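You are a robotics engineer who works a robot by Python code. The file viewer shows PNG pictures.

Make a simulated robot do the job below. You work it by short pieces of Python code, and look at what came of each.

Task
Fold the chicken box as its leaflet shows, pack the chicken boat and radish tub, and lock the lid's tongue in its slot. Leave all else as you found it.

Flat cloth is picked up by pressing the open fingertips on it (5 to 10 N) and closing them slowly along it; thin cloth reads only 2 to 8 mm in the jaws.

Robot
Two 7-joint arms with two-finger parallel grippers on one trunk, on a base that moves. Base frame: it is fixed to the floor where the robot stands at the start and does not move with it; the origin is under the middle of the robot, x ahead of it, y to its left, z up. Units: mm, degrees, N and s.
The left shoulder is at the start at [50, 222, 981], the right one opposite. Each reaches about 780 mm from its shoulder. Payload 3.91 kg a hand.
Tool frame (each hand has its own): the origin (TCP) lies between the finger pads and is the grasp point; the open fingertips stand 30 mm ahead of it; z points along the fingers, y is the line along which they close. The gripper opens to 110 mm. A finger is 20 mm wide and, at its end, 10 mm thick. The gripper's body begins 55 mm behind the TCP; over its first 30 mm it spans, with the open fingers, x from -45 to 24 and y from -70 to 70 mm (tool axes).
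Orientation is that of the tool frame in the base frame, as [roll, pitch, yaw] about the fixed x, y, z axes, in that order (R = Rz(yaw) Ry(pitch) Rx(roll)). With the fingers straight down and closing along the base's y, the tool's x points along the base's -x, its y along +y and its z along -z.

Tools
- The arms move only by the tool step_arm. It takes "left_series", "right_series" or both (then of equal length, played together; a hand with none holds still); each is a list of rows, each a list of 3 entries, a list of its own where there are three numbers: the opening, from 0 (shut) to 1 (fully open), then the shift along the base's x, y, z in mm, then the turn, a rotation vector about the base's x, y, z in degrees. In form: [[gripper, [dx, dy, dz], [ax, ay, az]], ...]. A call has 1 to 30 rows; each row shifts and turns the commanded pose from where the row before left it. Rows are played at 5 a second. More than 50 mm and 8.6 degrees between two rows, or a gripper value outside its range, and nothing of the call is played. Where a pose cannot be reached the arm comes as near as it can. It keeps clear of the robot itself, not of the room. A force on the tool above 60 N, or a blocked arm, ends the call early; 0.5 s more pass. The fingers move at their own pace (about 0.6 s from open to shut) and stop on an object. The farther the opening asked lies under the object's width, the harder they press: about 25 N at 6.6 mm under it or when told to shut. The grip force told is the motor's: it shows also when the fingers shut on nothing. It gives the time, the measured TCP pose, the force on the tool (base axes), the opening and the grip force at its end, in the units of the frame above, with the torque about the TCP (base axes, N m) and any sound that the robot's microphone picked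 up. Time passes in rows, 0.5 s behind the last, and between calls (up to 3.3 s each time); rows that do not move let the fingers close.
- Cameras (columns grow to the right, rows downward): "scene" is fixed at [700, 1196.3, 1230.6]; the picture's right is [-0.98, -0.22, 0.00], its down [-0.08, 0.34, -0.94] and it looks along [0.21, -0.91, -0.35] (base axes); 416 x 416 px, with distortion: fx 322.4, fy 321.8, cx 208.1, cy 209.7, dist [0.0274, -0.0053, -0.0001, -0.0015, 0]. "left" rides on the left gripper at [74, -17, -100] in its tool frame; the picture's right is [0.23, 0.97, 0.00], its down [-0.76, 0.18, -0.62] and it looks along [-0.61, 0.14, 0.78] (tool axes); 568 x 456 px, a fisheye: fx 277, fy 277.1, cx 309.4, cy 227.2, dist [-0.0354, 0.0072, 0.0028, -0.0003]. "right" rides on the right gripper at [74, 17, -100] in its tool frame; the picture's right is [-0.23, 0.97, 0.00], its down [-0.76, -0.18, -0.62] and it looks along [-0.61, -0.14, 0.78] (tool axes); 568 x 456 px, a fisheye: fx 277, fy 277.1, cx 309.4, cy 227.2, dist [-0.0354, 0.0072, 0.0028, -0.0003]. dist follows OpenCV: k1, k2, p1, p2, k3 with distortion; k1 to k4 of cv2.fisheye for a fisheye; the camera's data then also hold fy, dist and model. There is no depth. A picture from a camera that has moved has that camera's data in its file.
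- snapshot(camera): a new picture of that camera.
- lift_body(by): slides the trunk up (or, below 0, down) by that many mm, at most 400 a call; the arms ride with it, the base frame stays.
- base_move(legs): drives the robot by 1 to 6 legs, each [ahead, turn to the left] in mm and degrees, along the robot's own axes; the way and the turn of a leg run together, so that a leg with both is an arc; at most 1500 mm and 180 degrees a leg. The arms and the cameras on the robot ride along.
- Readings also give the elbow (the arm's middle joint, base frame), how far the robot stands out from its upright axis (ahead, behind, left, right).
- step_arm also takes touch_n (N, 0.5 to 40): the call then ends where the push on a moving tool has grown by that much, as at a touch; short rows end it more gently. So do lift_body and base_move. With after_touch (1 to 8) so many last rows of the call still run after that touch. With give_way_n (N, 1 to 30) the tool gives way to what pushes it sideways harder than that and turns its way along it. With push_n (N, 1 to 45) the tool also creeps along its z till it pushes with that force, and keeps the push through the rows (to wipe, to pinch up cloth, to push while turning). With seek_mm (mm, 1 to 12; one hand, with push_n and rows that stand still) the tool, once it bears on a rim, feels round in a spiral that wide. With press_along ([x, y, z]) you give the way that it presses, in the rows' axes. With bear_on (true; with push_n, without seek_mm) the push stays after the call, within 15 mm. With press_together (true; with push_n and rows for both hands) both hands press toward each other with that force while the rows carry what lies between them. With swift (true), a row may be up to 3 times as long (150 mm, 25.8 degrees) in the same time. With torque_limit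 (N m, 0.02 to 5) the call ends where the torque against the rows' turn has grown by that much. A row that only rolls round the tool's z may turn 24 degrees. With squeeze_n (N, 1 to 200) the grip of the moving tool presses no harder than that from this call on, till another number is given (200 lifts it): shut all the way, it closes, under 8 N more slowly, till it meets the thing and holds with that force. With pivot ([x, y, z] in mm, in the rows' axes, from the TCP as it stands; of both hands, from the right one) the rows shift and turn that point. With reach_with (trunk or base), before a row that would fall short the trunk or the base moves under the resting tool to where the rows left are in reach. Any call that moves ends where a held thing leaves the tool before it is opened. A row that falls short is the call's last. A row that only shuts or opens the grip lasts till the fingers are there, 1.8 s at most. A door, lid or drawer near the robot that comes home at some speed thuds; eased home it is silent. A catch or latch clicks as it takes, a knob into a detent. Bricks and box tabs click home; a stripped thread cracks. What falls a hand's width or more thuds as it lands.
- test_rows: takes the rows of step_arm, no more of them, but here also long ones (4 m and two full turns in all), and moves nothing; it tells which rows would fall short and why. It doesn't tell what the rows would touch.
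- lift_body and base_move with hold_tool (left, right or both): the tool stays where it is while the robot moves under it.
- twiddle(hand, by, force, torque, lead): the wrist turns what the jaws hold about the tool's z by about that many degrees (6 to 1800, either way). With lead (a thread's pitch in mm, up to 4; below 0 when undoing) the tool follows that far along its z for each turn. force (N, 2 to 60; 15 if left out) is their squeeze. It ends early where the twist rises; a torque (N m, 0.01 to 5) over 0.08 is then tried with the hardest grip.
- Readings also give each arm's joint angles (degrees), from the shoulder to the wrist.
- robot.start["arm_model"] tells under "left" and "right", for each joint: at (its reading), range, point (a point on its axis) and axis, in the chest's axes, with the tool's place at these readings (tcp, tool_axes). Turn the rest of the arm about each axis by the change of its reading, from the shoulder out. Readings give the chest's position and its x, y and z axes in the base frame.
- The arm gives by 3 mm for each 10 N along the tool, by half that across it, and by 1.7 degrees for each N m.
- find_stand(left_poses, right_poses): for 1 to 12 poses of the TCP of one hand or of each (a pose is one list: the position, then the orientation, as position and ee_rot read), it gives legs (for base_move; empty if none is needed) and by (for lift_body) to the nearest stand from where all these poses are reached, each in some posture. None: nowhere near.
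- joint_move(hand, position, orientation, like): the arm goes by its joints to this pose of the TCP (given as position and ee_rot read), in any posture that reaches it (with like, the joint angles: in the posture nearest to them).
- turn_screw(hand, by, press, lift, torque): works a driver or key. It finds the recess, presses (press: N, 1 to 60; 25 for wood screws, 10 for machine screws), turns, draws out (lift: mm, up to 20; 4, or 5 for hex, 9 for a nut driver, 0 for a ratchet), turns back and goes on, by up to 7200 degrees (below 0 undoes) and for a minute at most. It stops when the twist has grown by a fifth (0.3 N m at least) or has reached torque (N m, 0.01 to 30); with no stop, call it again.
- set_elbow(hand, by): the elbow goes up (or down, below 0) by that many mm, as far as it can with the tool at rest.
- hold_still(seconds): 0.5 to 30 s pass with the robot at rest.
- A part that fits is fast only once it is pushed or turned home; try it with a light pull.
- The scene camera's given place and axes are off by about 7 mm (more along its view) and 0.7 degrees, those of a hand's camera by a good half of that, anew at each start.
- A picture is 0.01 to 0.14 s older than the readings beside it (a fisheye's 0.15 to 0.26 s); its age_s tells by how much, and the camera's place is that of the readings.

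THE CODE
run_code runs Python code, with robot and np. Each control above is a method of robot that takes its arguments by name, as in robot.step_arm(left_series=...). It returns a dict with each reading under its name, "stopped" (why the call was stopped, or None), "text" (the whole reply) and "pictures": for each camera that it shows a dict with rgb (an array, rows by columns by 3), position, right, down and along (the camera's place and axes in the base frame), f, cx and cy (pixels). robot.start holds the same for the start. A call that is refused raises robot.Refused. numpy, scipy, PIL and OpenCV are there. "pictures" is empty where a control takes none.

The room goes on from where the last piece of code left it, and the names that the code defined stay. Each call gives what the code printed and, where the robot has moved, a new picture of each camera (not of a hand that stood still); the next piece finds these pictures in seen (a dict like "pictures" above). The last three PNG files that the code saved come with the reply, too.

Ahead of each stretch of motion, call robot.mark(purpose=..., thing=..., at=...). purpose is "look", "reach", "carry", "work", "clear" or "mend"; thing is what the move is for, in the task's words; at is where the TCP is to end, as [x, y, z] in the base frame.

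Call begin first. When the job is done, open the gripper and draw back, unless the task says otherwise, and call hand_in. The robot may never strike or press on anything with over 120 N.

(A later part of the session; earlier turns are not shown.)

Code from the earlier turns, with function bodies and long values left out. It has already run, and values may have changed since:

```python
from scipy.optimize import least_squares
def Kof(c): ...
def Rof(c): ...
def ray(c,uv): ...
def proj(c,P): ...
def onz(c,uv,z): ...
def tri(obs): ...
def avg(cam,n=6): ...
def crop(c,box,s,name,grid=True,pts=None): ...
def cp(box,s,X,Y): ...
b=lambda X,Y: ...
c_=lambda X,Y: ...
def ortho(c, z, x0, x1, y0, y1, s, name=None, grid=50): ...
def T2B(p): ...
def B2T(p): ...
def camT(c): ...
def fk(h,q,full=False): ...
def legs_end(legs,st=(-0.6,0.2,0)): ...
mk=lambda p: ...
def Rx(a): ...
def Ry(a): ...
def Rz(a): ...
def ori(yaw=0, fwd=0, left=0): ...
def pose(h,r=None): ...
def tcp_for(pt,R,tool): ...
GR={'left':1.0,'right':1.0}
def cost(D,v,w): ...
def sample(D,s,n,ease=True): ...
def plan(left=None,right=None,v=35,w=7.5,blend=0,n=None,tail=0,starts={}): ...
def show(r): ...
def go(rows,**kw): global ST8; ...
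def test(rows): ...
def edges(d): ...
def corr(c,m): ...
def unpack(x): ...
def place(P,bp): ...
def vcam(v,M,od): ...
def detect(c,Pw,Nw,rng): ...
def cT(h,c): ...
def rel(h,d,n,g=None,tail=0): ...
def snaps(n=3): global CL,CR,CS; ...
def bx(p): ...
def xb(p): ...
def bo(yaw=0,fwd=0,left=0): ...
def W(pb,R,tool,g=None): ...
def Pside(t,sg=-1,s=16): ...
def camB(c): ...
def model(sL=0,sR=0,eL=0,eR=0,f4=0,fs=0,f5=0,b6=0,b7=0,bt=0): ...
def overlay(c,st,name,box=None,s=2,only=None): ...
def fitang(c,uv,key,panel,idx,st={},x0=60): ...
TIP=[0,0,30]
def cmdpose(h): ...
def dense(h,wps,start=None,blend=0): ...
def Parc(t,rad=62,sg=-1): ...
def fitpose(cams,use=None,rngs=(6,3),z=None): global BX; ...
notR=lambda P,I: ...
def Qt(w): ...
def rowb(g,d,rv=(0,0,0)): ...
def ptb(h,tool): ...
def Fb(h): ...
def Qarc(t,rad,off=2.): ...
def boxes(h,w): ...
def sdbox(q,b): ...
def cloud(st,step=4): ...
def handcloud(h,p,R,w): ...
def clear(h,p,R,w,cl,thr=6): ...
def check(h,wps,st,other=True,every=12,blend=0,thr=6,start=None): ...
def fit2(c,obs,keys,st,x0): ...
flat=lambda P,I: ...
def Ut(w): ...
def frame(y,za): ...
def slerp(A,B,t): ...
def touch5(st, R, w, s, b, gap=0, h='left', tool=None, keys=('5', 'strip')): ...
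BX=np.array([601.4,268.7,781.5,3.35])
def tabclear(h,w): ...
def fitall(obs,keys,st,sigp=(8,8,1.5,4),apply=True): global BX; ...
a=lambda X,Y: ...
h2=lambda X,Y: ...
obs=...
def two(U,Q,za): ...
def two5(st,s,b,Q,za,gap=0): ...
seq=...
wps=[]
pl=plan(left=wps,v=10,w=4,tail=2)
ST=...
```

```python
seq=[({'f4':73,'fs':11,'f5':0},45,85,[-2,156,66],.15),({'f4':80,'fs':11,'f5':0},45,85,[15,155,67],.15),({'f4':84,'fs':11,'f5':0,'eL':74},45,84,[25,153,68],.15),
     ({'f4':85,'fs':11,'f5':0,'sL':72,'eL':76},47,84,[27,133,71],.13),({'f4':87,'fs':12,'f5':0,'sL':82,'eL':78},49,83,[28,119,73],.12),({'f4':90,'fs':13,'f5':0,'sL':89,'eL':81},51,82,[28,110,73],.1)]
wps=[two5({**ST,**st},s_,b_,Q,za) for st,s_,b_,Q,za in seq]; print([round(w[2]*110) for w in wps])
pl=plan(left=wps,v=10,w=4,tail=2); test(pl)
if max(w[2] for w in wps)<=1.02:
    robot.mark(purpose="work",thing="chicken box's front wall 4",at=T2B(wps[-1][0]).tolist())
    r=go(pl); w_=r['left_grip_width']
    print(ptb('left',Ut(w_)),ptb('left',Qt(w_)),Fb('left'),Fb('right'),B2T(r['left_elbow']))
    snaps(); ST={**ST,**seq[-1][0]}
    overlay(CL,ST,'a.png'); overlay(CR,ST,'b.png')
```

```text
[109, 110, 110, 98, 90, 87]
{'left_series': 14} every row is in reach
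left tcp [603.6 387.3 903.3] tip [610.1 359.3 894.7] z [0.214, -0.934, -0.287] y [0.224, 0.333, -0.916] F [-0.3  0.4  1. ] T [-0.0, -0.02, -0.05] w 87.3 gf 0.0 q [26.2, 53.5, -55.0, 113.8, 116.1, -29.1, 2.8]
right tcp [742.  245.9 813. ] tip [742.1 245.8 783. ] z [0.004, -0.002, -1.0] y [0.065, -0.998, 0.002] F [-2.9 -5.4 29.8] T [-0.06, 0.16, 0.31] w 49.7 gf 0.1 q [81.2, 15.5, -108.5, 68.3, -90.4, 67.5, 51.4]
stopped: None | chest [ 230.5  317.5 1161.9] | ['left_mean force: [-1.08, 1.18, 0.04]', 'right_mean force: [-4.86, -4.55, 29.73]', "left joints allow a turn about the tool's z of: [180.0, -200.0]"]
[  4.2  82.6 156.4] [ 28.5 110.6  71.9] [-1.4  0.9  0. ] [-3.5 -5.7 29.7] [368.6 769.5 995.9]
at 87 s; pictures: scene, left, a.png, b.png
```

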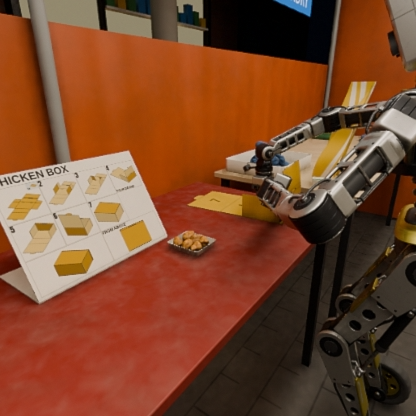

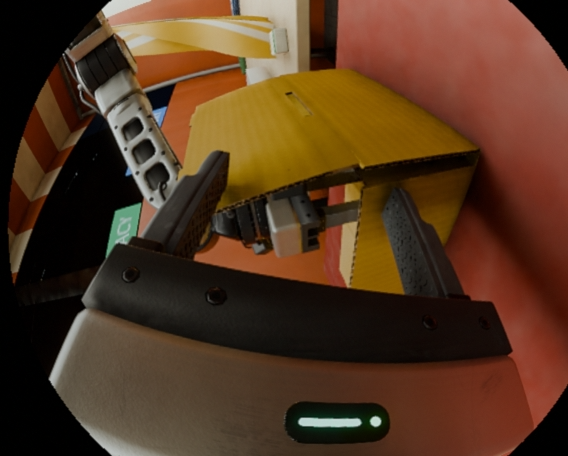

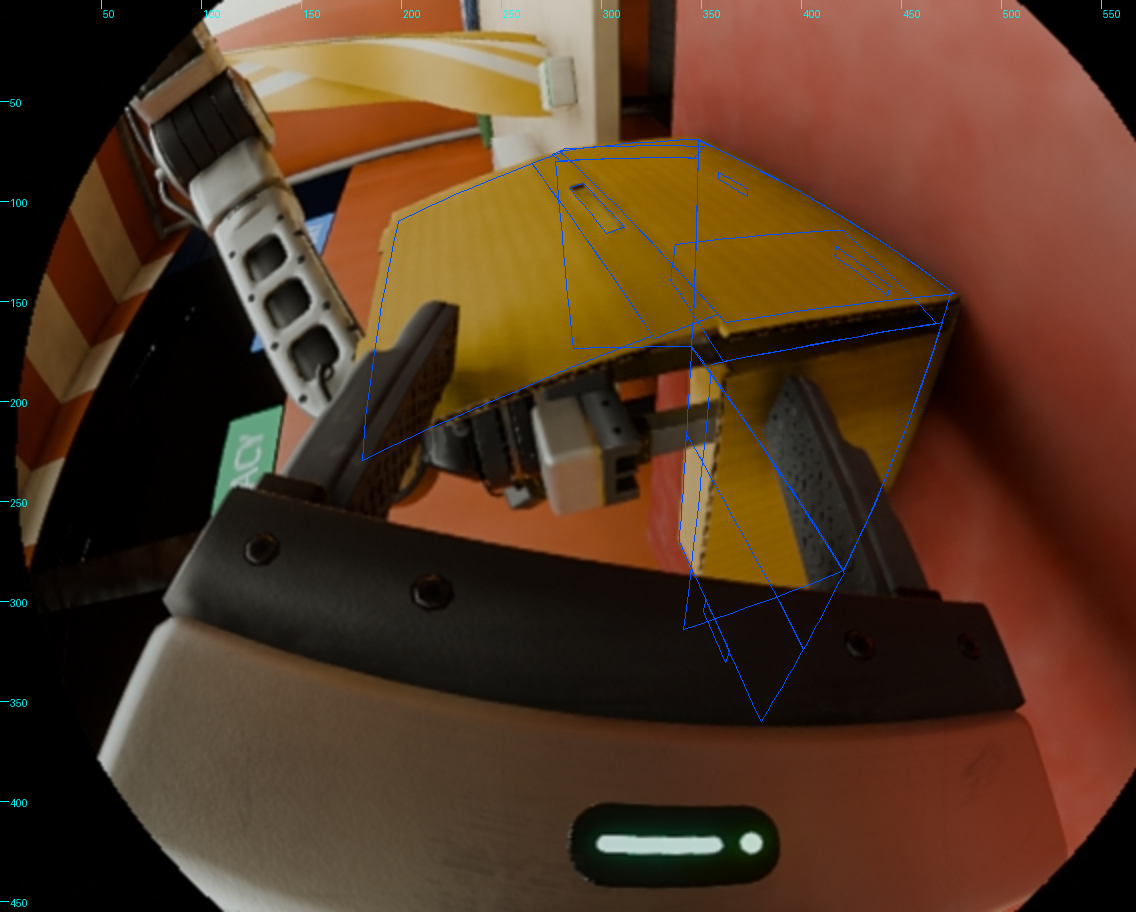

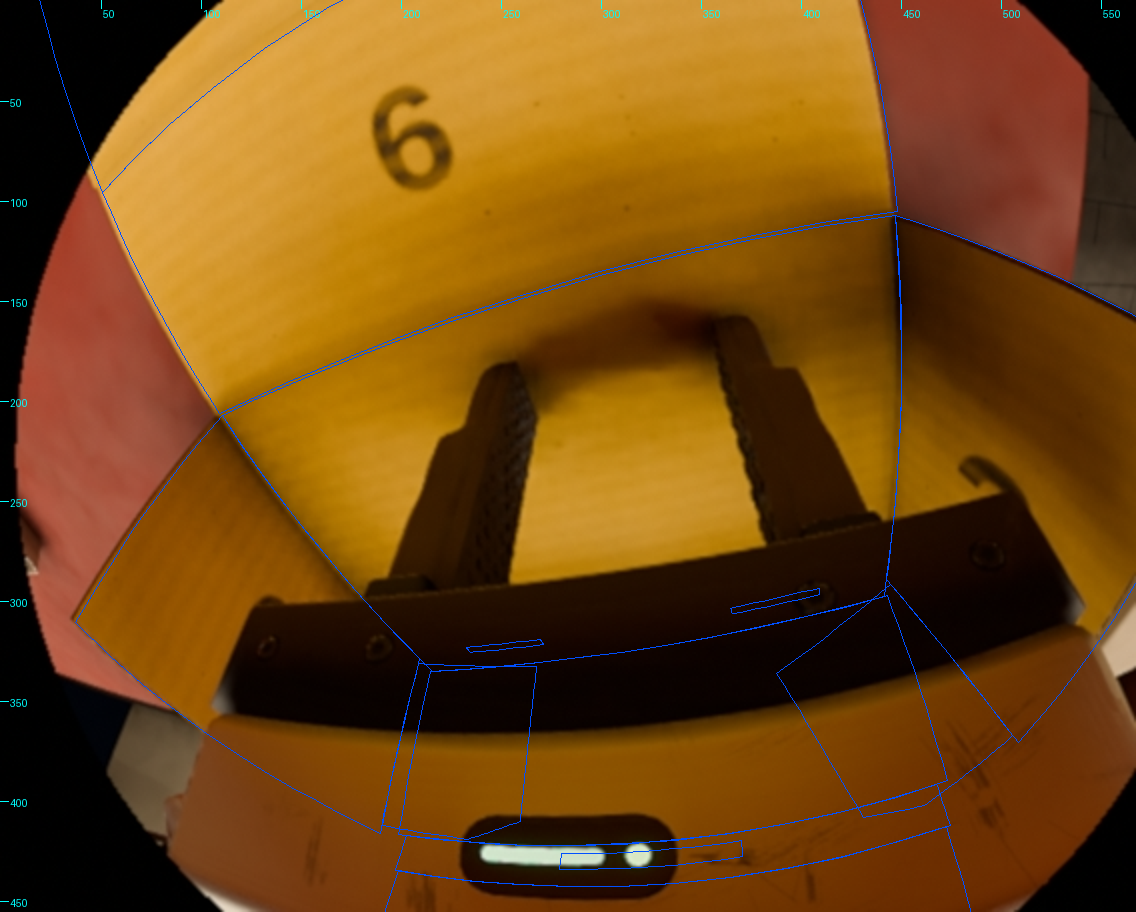

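```python
seq=[({'f4':94,'fs':15,'sL':90,'eL':85},52,81,[29,108.5,72],.1),({'f4':97,'fs':20,'sL':90,'eL':89},53,80,[30,108,72],.1),
     ({'f4':97,'fs':29,'sL':90,'eL':89},54,78,[30,108,72],.1),({'f4':97,'fs':38,'sL':90,'eL':89},55,76,[30,108,72],.1)]
wps=[two5({**ST,**st},s_,b_,Q,za) for st,s_,b_,Q,za in seq]; print([round(w[2]*110) for w in wps])
stn={**ST,**seq[-1][0]}
print('right vs box',clear('right',*pose('right'),50,cloud(stn),15))
cl=cloud(stn); cl['other']=handcloud('right',*pose('right'),50)
print('left',clear('left',wps[-1][0],wps[-1][1],wps[-1][2]*110,cl,15))
pl=plan(left=wps,v=8,w=4,tail=2); test(pl)
robot.mark(purpose="work",thing="chicken box's roll-over flap 5",at=T2B(wps[-1][0]).tolist())
r=go(pl); w_=r['left_grip_width']
print(ptb('left',Ut(w_)),ptb('left',Qt(w_)),Fb('left'),Fb('right'),B2T(r['left_elbow']))
snaps(); ST=stn
overlay(CL,ST,'a.png'); overlay(CR,ST,'b.png'); crop(CS,(200,130,360,260),7,'c.png')
```

```text
[85, 83, 81, 79]
right vs box {'base:tip+': 0.2, 'base:tip-': 0.1, '5:wrist': 6.3, '6:tip-': 14.0, 'tableplane': 2.9}
left {'sideL:tip+': 0.1, 'earL:tip+': 6.1, '4:tip+': 9.7, '5:tip-': 1.4, '5:fing-': 9.5}
{'left_series': 12} every row is in reach
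left tcp [629.3 382.2 902. ] tip [635.6 355.9 889.1] z [0.21, -0.878, -0.429] y [-0.334, 0.348, -0.876] F [-4.3  2.6  1.4] T [0.08, 0.01, -0.17] w 78.8 gf 0.4 q [44.5, 53.7, -70.8, 112.0, 106.0, -27.5, 51.1]
right tcp [742.1 245.9 813. ] tip [742.2 245.9 783. ] z [0.005, -0.001, -1.0] y [0.063, -0.998, 0.002] F [-2.1 -5.6 29.2] T [-0.06, 0.12, 0.23] w 49.7 gf 0.0 q [81.1, 15.5, -108.6, 68.1, -90.5, 67.4, 51.5]
stopped: None | chest [ 228.9  319.  1162.8] | ['left_mean force: [-2.43, 4.83, 2.24]', 'right_mean force: [-3.73, -5.0, 28.93]', "left joints allow a turn about the tool's z of: [220.0, -160.0]"]
[ 54.7  73.6 145.2] [ 30.6 106.1  71.7] [-3.6  4.   2.2] [-2.3 -5.8 28.9] [ 414.3  769.6 1033.4]
at 90 s; pictures: scene, left, a.png, b.png, c.png
```

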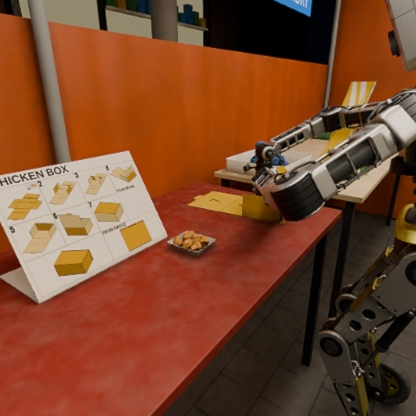

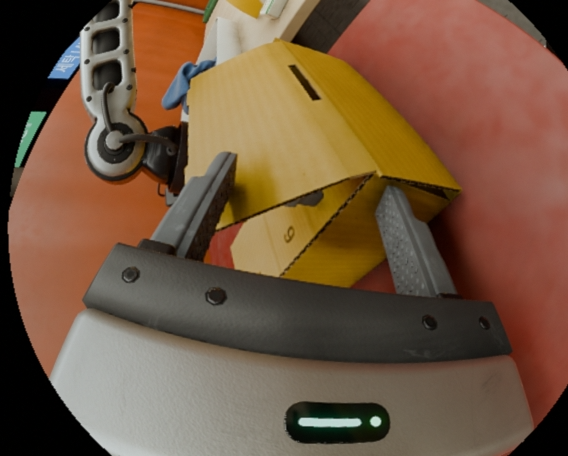

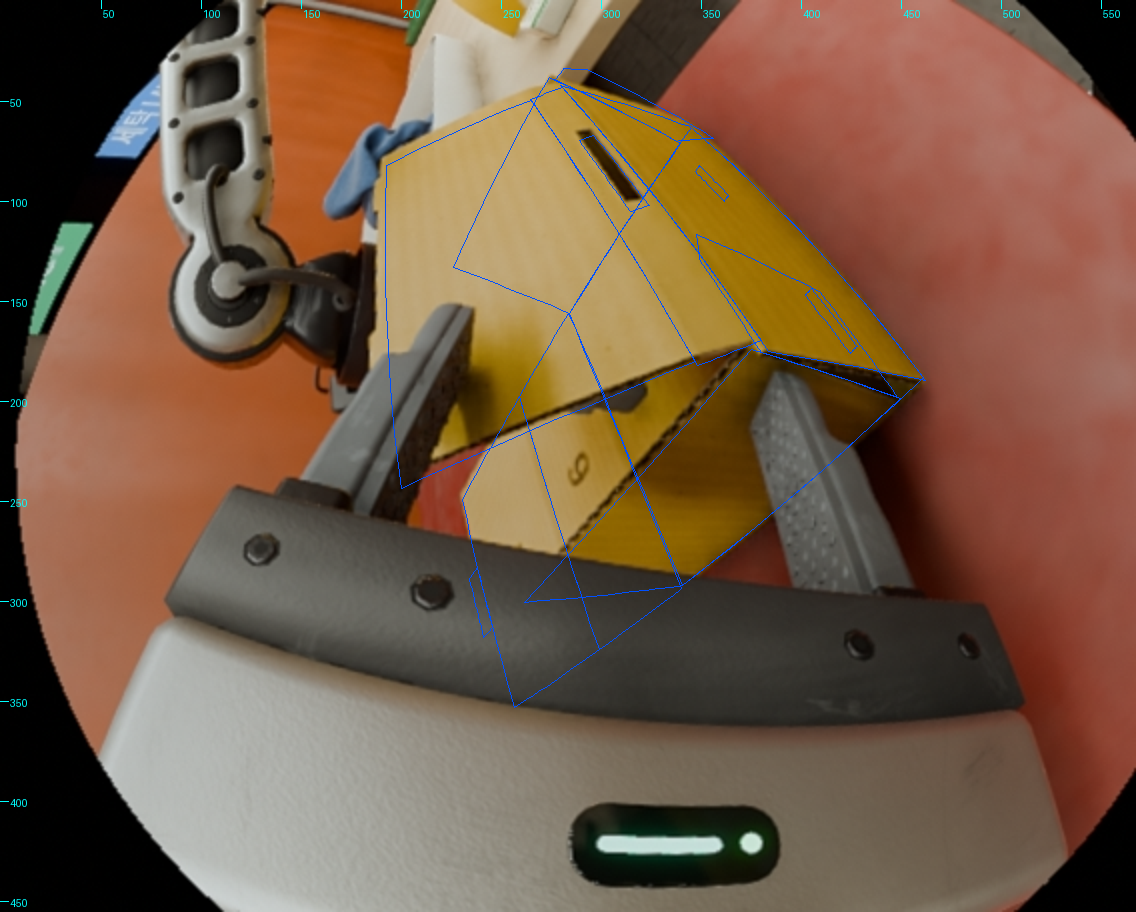

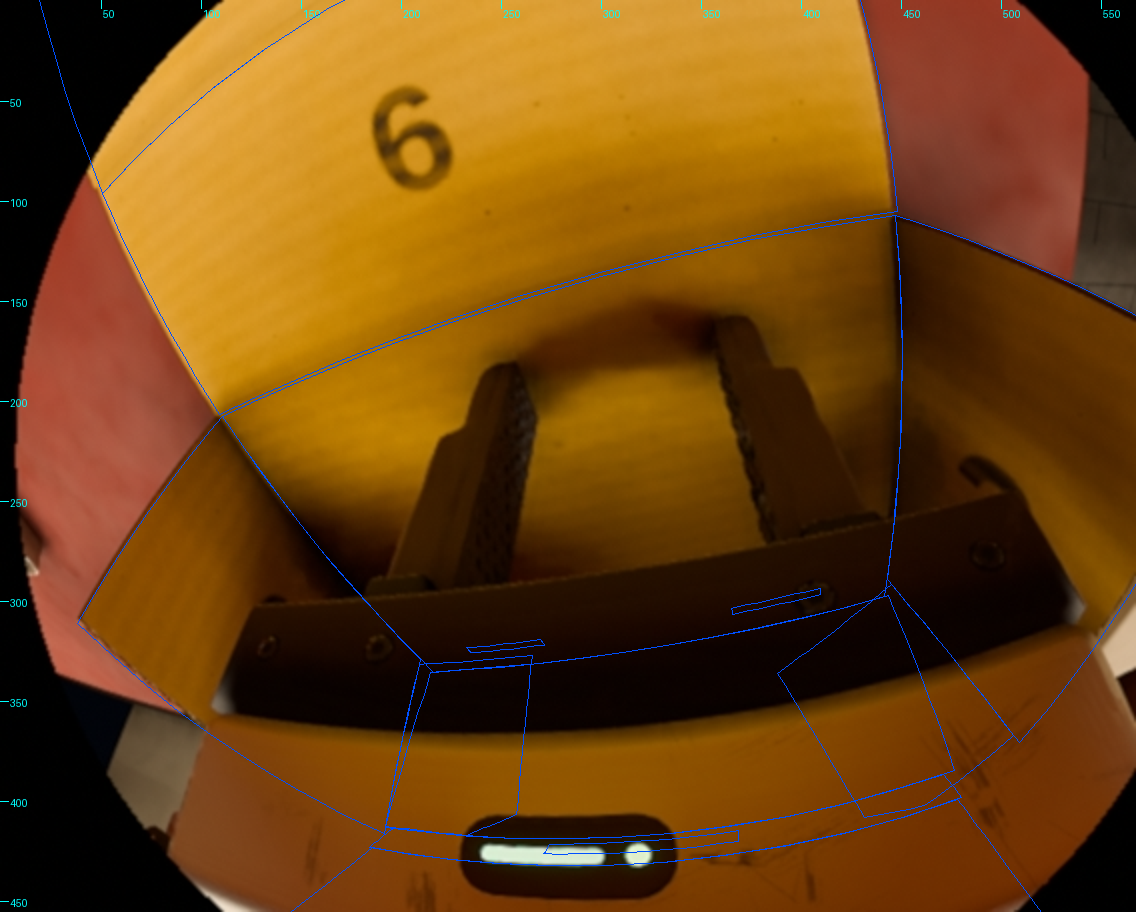

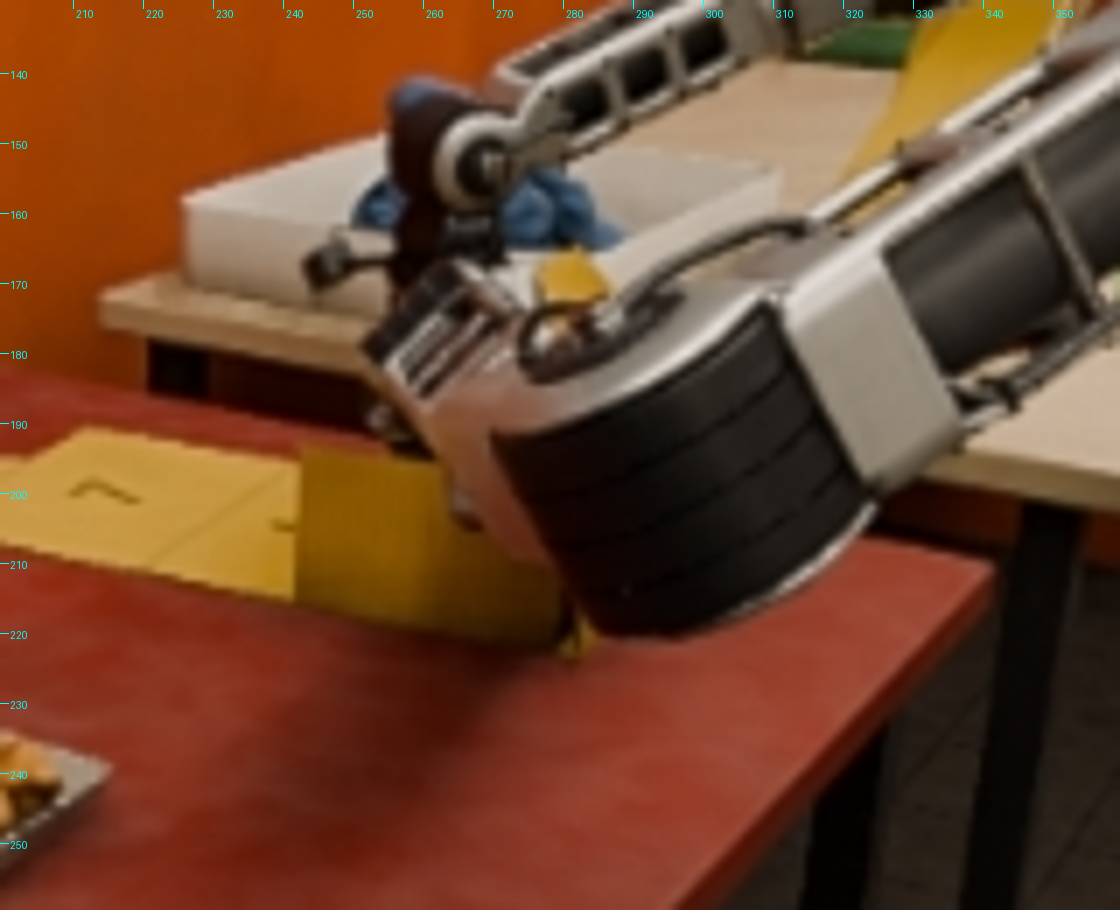

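```python
st55={**ST,'fs':49}
RR=bo(-90,0,42)
p,R=pose('right')
rw=[(p+[2,0,8],R),W([164,-38,25],R,TIP),W([182,-90,55],bo(-168,0,6),TIP,0.35),W([178,-150,76],bo(-135,0,22),TIP,0.3),W([125,-160,70],bo(-100,0,38),TIP),W([58,-146,64],RR,TIP)]
check('right',rw,st55,blend=12,thr=9)
lw=[two5({**ST,'fs':f},55,76-(f-38)*.15,[30,107.5,72],.1) for f in (42,46,49)]
pr=plan(right=rw,v=22,w=8,blend=12); n=len(pr['right_series'])
pl=plan(left=lw,v=5,w=3); m=len(pl['left_series']); print(n,m,pl)
test(pr)
```

```text
0 / 485 [134.5 -30.7 -10. ] {'base:tip+': -3.7, 'base:tip-': -4.6, '5:wrist': -5.5, 'tableplane': -7.2}
12 / 485 [136.2 -31.5   1.7] {'base:tip+': 1.7, 'base:tip-': 1.6, '5:motor': 3.6, '5:wrist': -3.9, 'tableplane': 4.4}
24 / 485 [141.8 -33.   10.8] {'5:motor': -0.5, '5:wrist': 1.6}
36 / 485 [151.3 -35.2  17.3] {'5:motor': 3.8}
216 / 485 [ 179.8 -130.6   69. ] {'sideR:tip-': 7.2}
228 / 485 [ 179.4 -135.5   70.8] {'sideR:tip-': 2.3}
240 / 485 [ 179.  -140.5   72.6] {'sideR:tip-': -1.6}
252 / 485 [ 178.5 -145.4   74.3] {'sideR:tip-': -2.6}
264 / 485 [ 176.8 -149.1   75.4] {'sideR:tip-': -1.2}
276 / 485 [ 173.7 -150.8   75.4] {'sideR:tip-': -2.4}
288 / 485 [ 169.7 -151.6   74.9] {'sideR:tip-': -2.5}
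300 / 485 [ 165.7 -152.3   74.4] {'sideR:tip-': -0.6}
312 / 485 [ 161.6 -153.1   73.9] {'sideR:tip-': -0.2}
324 / 485 [ 157.5 -153.9   73.4] {'sideR:tip-': 1.7}
336 / 485 [ 153.4 -154.6   72.9] {'sideR:tip-': 2.8}
348 / 485 [ 149.2 -155.4   72.4] {'sideR:tip-': 4.8}
360 / 485 [ 145.  -156.2   72. ] {'sideR:tip-': 6.6}
372 / 485 [ 140.8 -157.    71.5] {'sideR:tip-': 8.6}
19 5 {'left_series': [[0.7148512689422495, [0.528, 0.919, 0.043], [0.538, 1.004, 0.57]], [0.704243437205684, [1.06, 1.527, 0.011], [1.139, 1.968, 1.129]], [0.6960149143697186, [1.093, -0.831, -0.564], [1.614, 1.677, 1.036]], [0.6874270855917297, [0.998, -0.821, -0.59], [1.676, 1.59, 1.072]], [0.6830602393534722, [0.48, -0.408, -0.3], [0.851, 0.777, 0.543]]]}
{'right_series': 19} every row is in reach
at 90 s; pictures: scene
```

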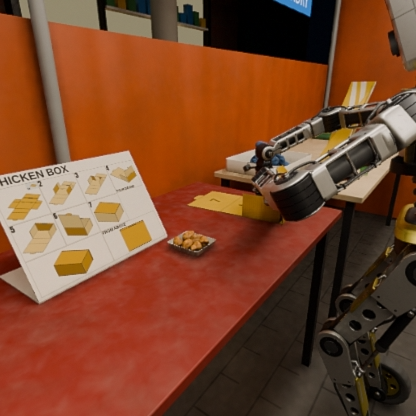

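```python
rw=[(p+[2,0,8],R),W([166,-38,28],R,TIP),W([176,-85,84],bo(-168,0,6),TIP,0.35),W([150,-140,112],bo(-135,0,22),TIP,0.3),W([100,-166,96],bo(-102,0,37),TIP),W([58,-148,64],RR,TIP)]
check('right',rw,st55,blend=12,thr=7)
pr=plan(right=rw,v=22,w=8,blend=12); n=len(pr['right_series'])
g0=GR['left']; ls=[[g0,[0,0,0],[0,0,0]]]*2+pl['left_series']; ls+=[[ls[-1][0],[0,0,0],[0,0,0]]]*(n-len(ls))
pr['left_series']=ls
tx=robot.test_rows(**pr)['text']; print(n,tx)
if 'every row' in tx:
    robot.mark(purpose="reach",thing="chicken box's right side flap 2",at=T2B(rw[-1][0]).tolist())
    r=go(pr); w_=r['left_grip_width']
    print(ptb('left',Ut(w_)),ptb('left',Qt(w_)),Fb('left'),Fb('right'))
    snaps(); ST=st55
    overlay(CL,ST,'a.png'); overlay(CR,ST,'b.png')
```

```text
0 / 476 [134.5 -30.7 -10. ] {'base:tip+': -3.7, 'base:tip-': -4.6, '5:wrist': -5.5, 'tableplane': -7.2}
12 / 476 [136.2 -31.5   1.7] {'base:tip+': 1.7, 'base:tip-': 1.6, '5:motor': 3.5, '5:wrist': -3.9, 'tableplane': 4.5}
24 / 476 [141.7 -32.9  11.1] {'5:motor': -0.8, '5:wrist': 1.5}
36 / 476 [151.  -34.9  18.1] {'5:motor': 3.6}
19 every row is in reach
left tcp [632.8 385.  901.7] tip [639.1 359.7 886.9] z [0.208, -0.844, -0.494] y [-0.489, 0.348, -0.8] F [ 0.4  0.2 -0.2] T [-0.02, -0.01, -0.02] w 75.8 gf 0.0 q [49.7, 54.0, -74.9, 113.0, 99.0, -28.6, 69.5]
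right tcp [678.2 101.6 864.3] tip [675.6 121.2 841.8] z [-0.086, 0.656, -0.75] y [0.993, 0.122, -0.008] F [ 0.1 -0.3  0.2] T [0.02, 0.01, 0.0] w 33.5 gf 0.0 q [62.6, 58.2, -81.0, 86.4, -60.6, 63.9, -82.8]
stopped: None | chest [ 231.7  317.1 1162.9] | ["left joints allow a turn about the tool's z of: [240.0, -150.0]", "right joints allow a turn about the tool's z of: [280.0, -90.0]"]
[ 64.8  76.7 138.3] [ 29.1 109.5  73.7] [ 0.4  0.1 -0.2] [ 0.1 -0.3  0.2]
at 95 s; pictures: scene, right, left, a.png, b.png
```

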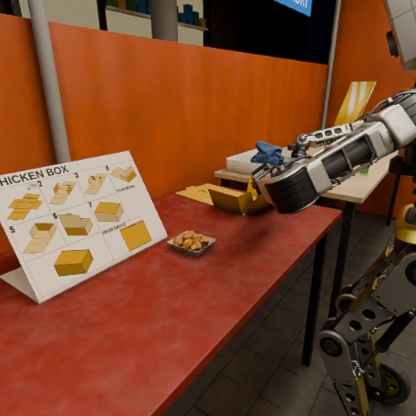

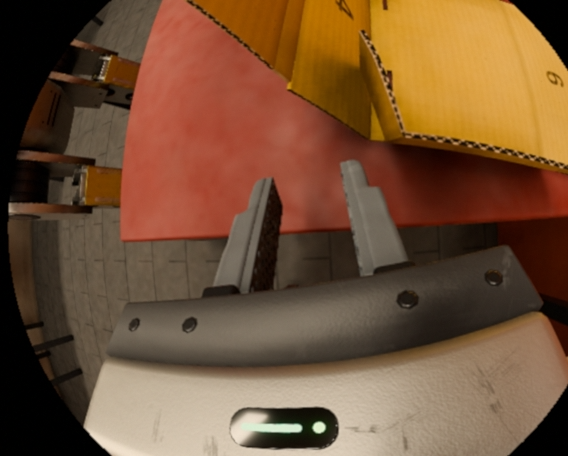

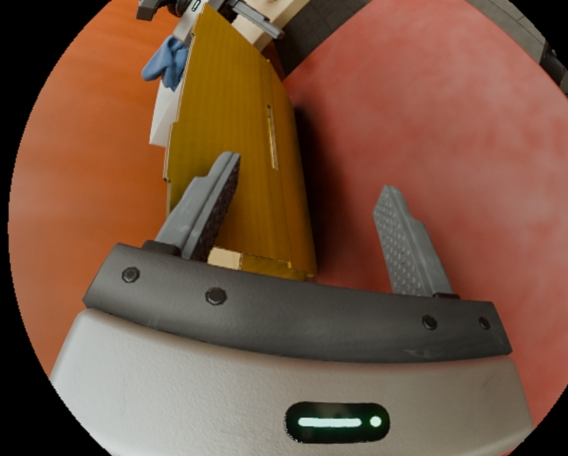

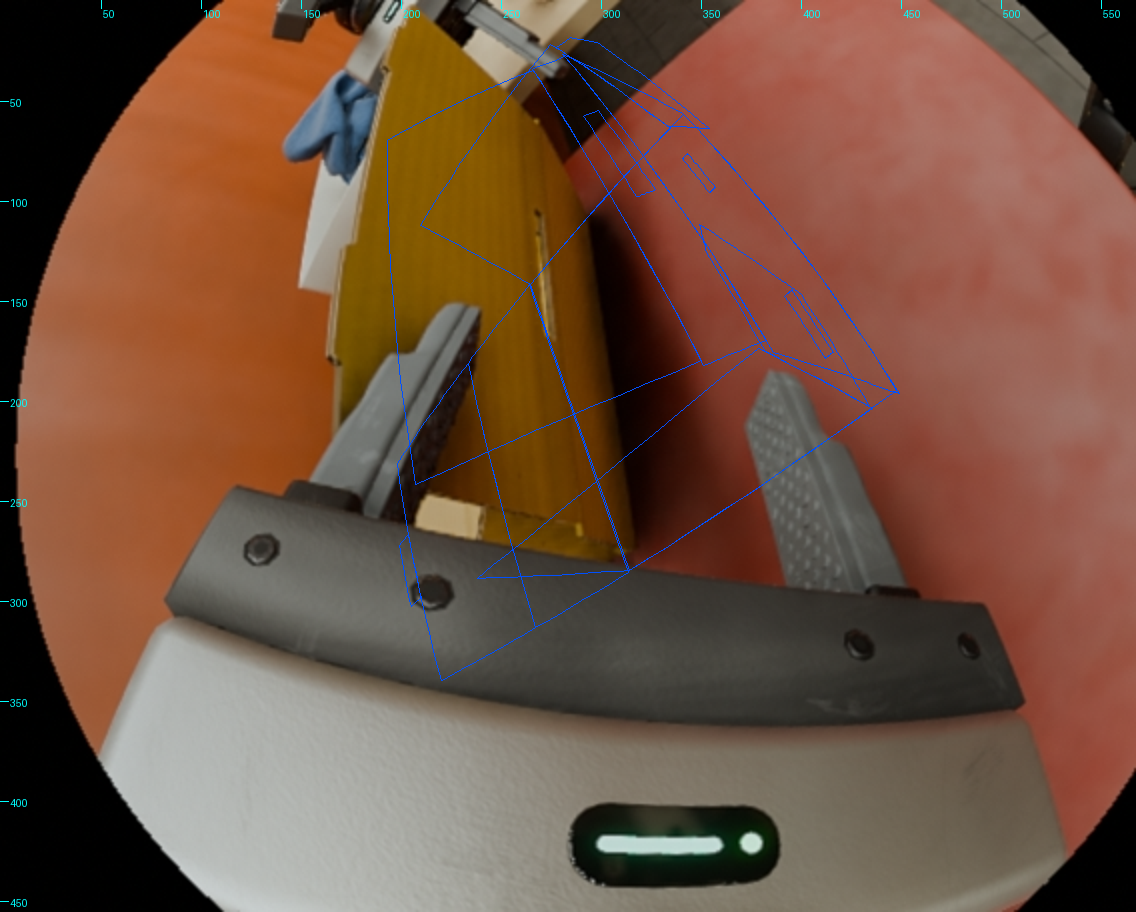

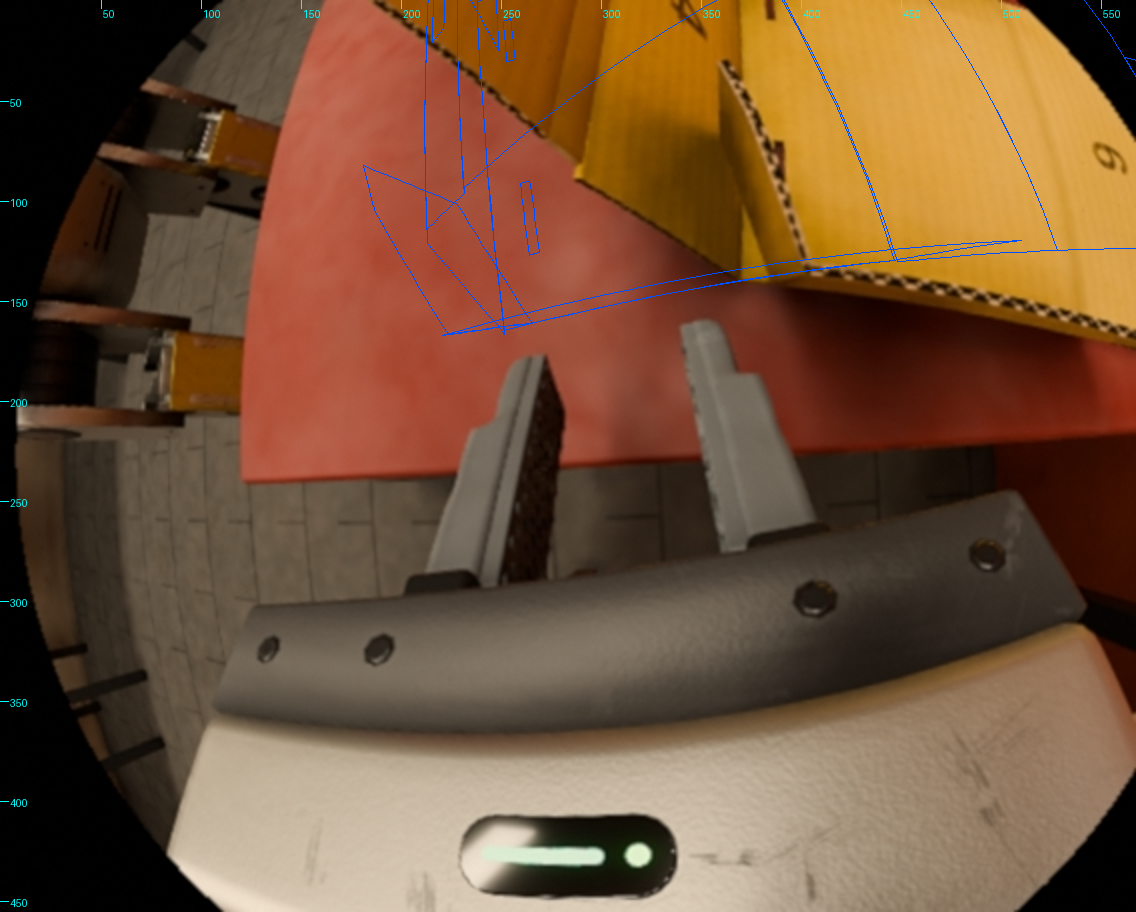

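```python
BX=np.array([720,275,783,-15.])
obs=[(CR,'4',0,h2(742,279)),(CR,'4',3,h2(577,177)),(CR,'sideR',3,h2(803,270)),(CR,'earR',3,h2(724,63)),(CR,'sideR',(2,3),h2(1130,330)),(CR,'5',(0,3),h2(380,3)),(CR,'5',0,h2(548,137)),
     (CR,'slotR',1,h2(786,142)),(CR,'base',(0,3),h2(742,10)),(CR,'base',(0,1),h2(1040,322)),
     (CL,'4',1,h2(634,550)),(CL,'4',2,h2(580,536)),(CL,'4',3,h2(537,118)),(CL,'5',3,h2(413,8))]
ST=fitall(obs,['eR','sR','f4','fs','f5'],{**ST,'f4':50,'fs':25,'f5':0,'sL':63,'eL':67},sigp=(50,50,1.5,20))
overlay(CL,ST,'a.png'); overlay(CR,ST,'b.png'); crop(CS,(160,130,330,250),7,'c.png')
print({k:bx(v).round().tolist() for k,v in model(**ST).items() if k in('base','7')})
```

```text
pose [725.7 271.8 784.8  -8. ] {'eR': 69.7, 'sR': 71.9, 'f4': 59.1, 'fs': 16.0, 'f5': -4.9} res [-1.6  2.4  0.8  1.7  4.3 -0.5 -0.3 -1.7 -2.   0.6 -0.5 -4.6 -0.   0.7
 -1.3  2.   0.9  1.1  1.1  0.1  0.4  2.6  0.1 -1.1]
{'base': [[711.0, 166.0, 785.0], [868.0, 144.0, 785.0], [898.0, 355.0, 785.0], [741.0, 377.0, 785.0]], '7': [[958.0, 130.0, 785.0], [988.0, 343.0, 785.0], [1140.0, 322.0, 785.0], [1110.0, 109.0, 785.0]]}
at 95 s; pictures: a.png, b.png, c.png
```

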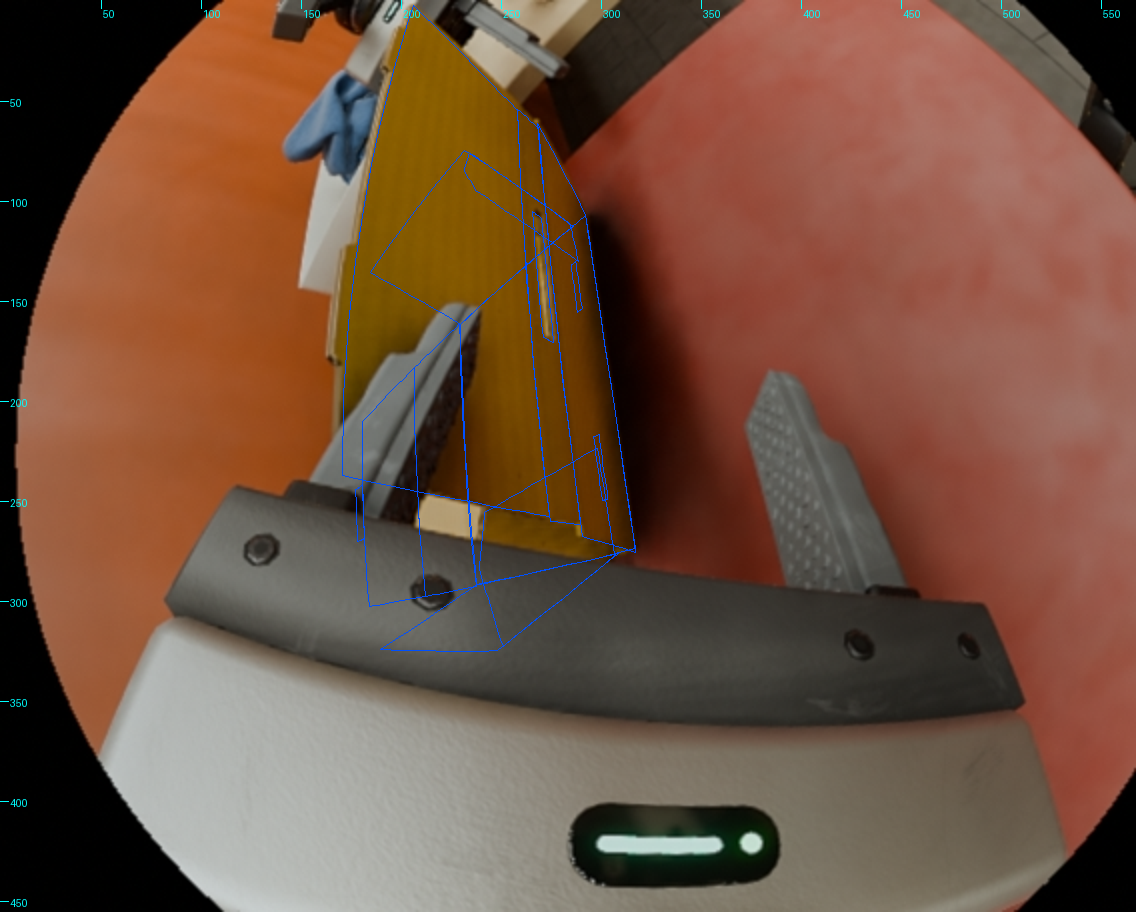

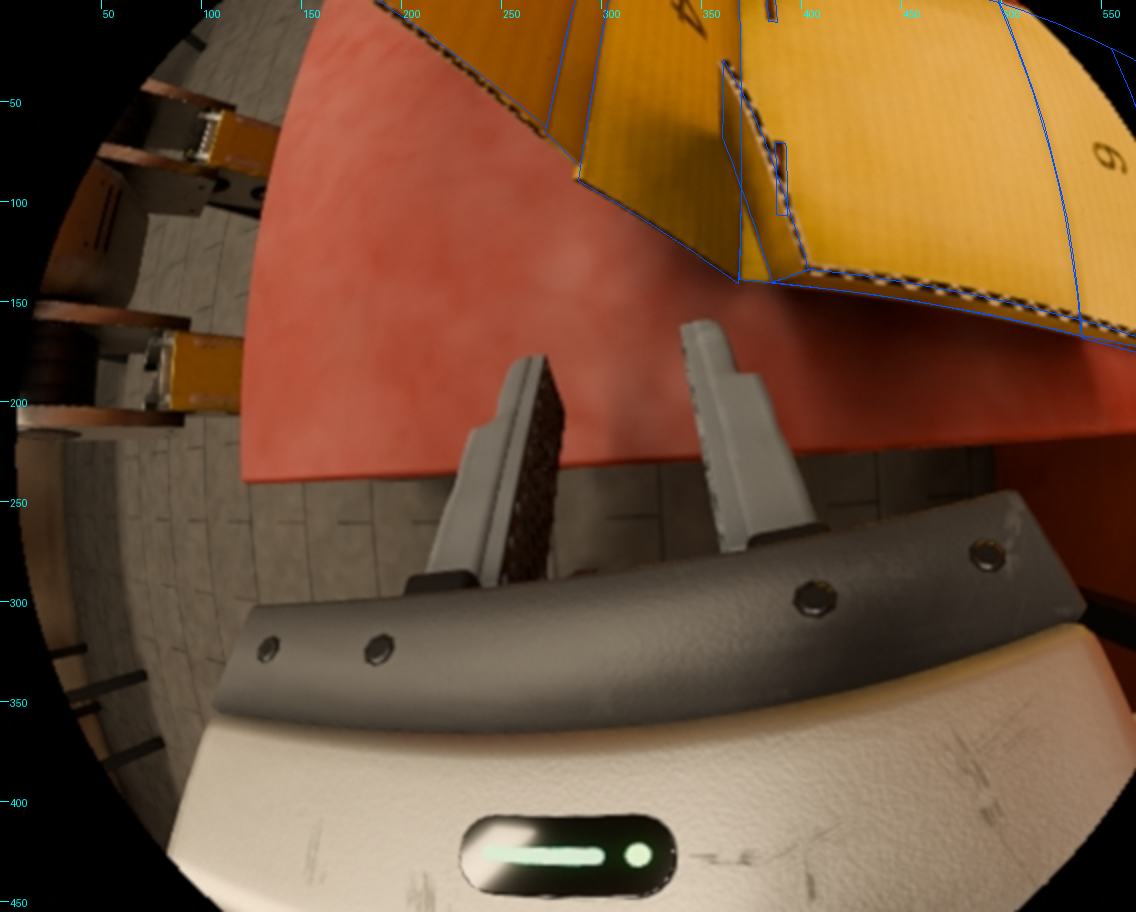

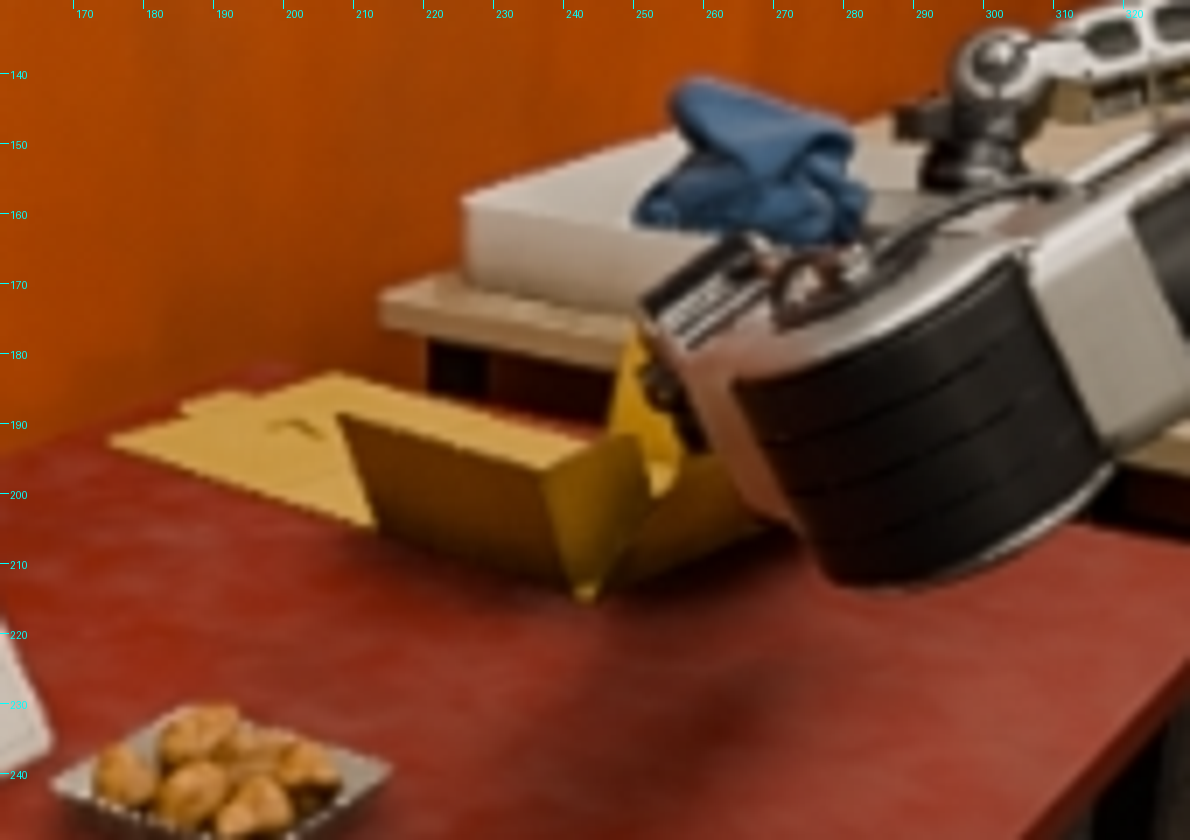

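```python
BX[2]=783.3; BX1=BX.copy(); BX2=np.array([600,262,783.3,3.])
def wallpt(a_,h,s,sg=-1): return [a_,sg*(106.5+h*np.cos(np.radians(s))),h*np.sin(np.radians(s))]
RP1=bo(0,12,18)
rw=[W([30,-165,100],bo(-55,5,32),TIP,0.36),W(wallpt(122,108,72),RP1,TIP),W(wallpt(139,36,72),RP1,TIP)]
check('right',rw,ST,blend=14,thr=8)
BX=BX2.copy()
lw=[two([-92,84,132],[-58,152,62],.12)]
RP2=bo(0,-18,0)
pull=[W(wallpt(139,36,90),RP2,TIP,0.0)]
for psi in (30,45,60,75,90): print(psi,clear('right',pull[0][0],RP2,3,{'5':cloud({**ST,'f4':97,'fs':psi-7,'f5':0})['5']},20))
BX=BX1.copy()
check('left',lw,ST,thr=8,other=False)
pl=plan(left=lw,right=rw,v=25,w=8,blend=14); test(pl)
test(plan(right=rw+pull,v=30,w=8))
```

```text
30 {}
45 {'5:cam': 15.9}
60 {}
75 {}
90 {}
0 / 204 [-98.1  74.9 103.6] {'5:tip-': -0.1, '5:fing-': -1.6}
12 / 204 [-105.3   74.8  103.1] {'5:tip-': 6.8, '5:fing-': 4.8}
{'left_series': 15, 'right_series': 15} every row is in reach
{'right_series': 20} every row is in reach
at 95 s; pictures: scene
```

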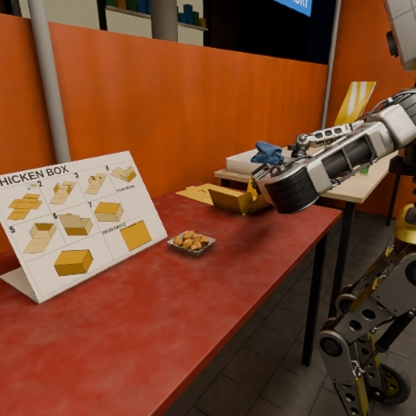

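```python
robot.mark(purpose="mend",thing="chicken box",at=T2B(rw[-1][0]).tolist())
r=go(pl)
snaps()
overlay(CL,ST,'a.png'); overlay(CR,ST,'b.png')
```

```text
left tcp [514.7 398.8 896.8] tip [519.4 376.8 877. ] z [0.157, -0.735, -0.66] y [0.294, 0.673, -0.679] F [ 0.4 -0.3  0.5] T [0.01, 0.01, 0.02] w 97.5 gf 0.2 q [48.1, 65.1, -81.3, 137.5, 63.9, -34.8, 54.6]
right tcp [842.5 128.8 841.6] tip [850.  137.  813.7] z [0.249, 0.273, -0.929] y [0.127, 0.942, 0.311] F [-0.4  0.5  0. ] T [-0.02, 0.0, 0.01] w 39.8 gf 0.0 q [71.8, 32.1, -85.1, 59.1, -92.5, 57.7, -145.1]
stopped: None | chest [ 231.8  317.  1162.5] | ["left joints allow a turn about the tool's z of: [300.0, -120.0]", "right joints allow a turn about the tool's z of: [310.0, -20.0]"]
at 98 s; pictures: scene, right, left, a.png, b.png
```

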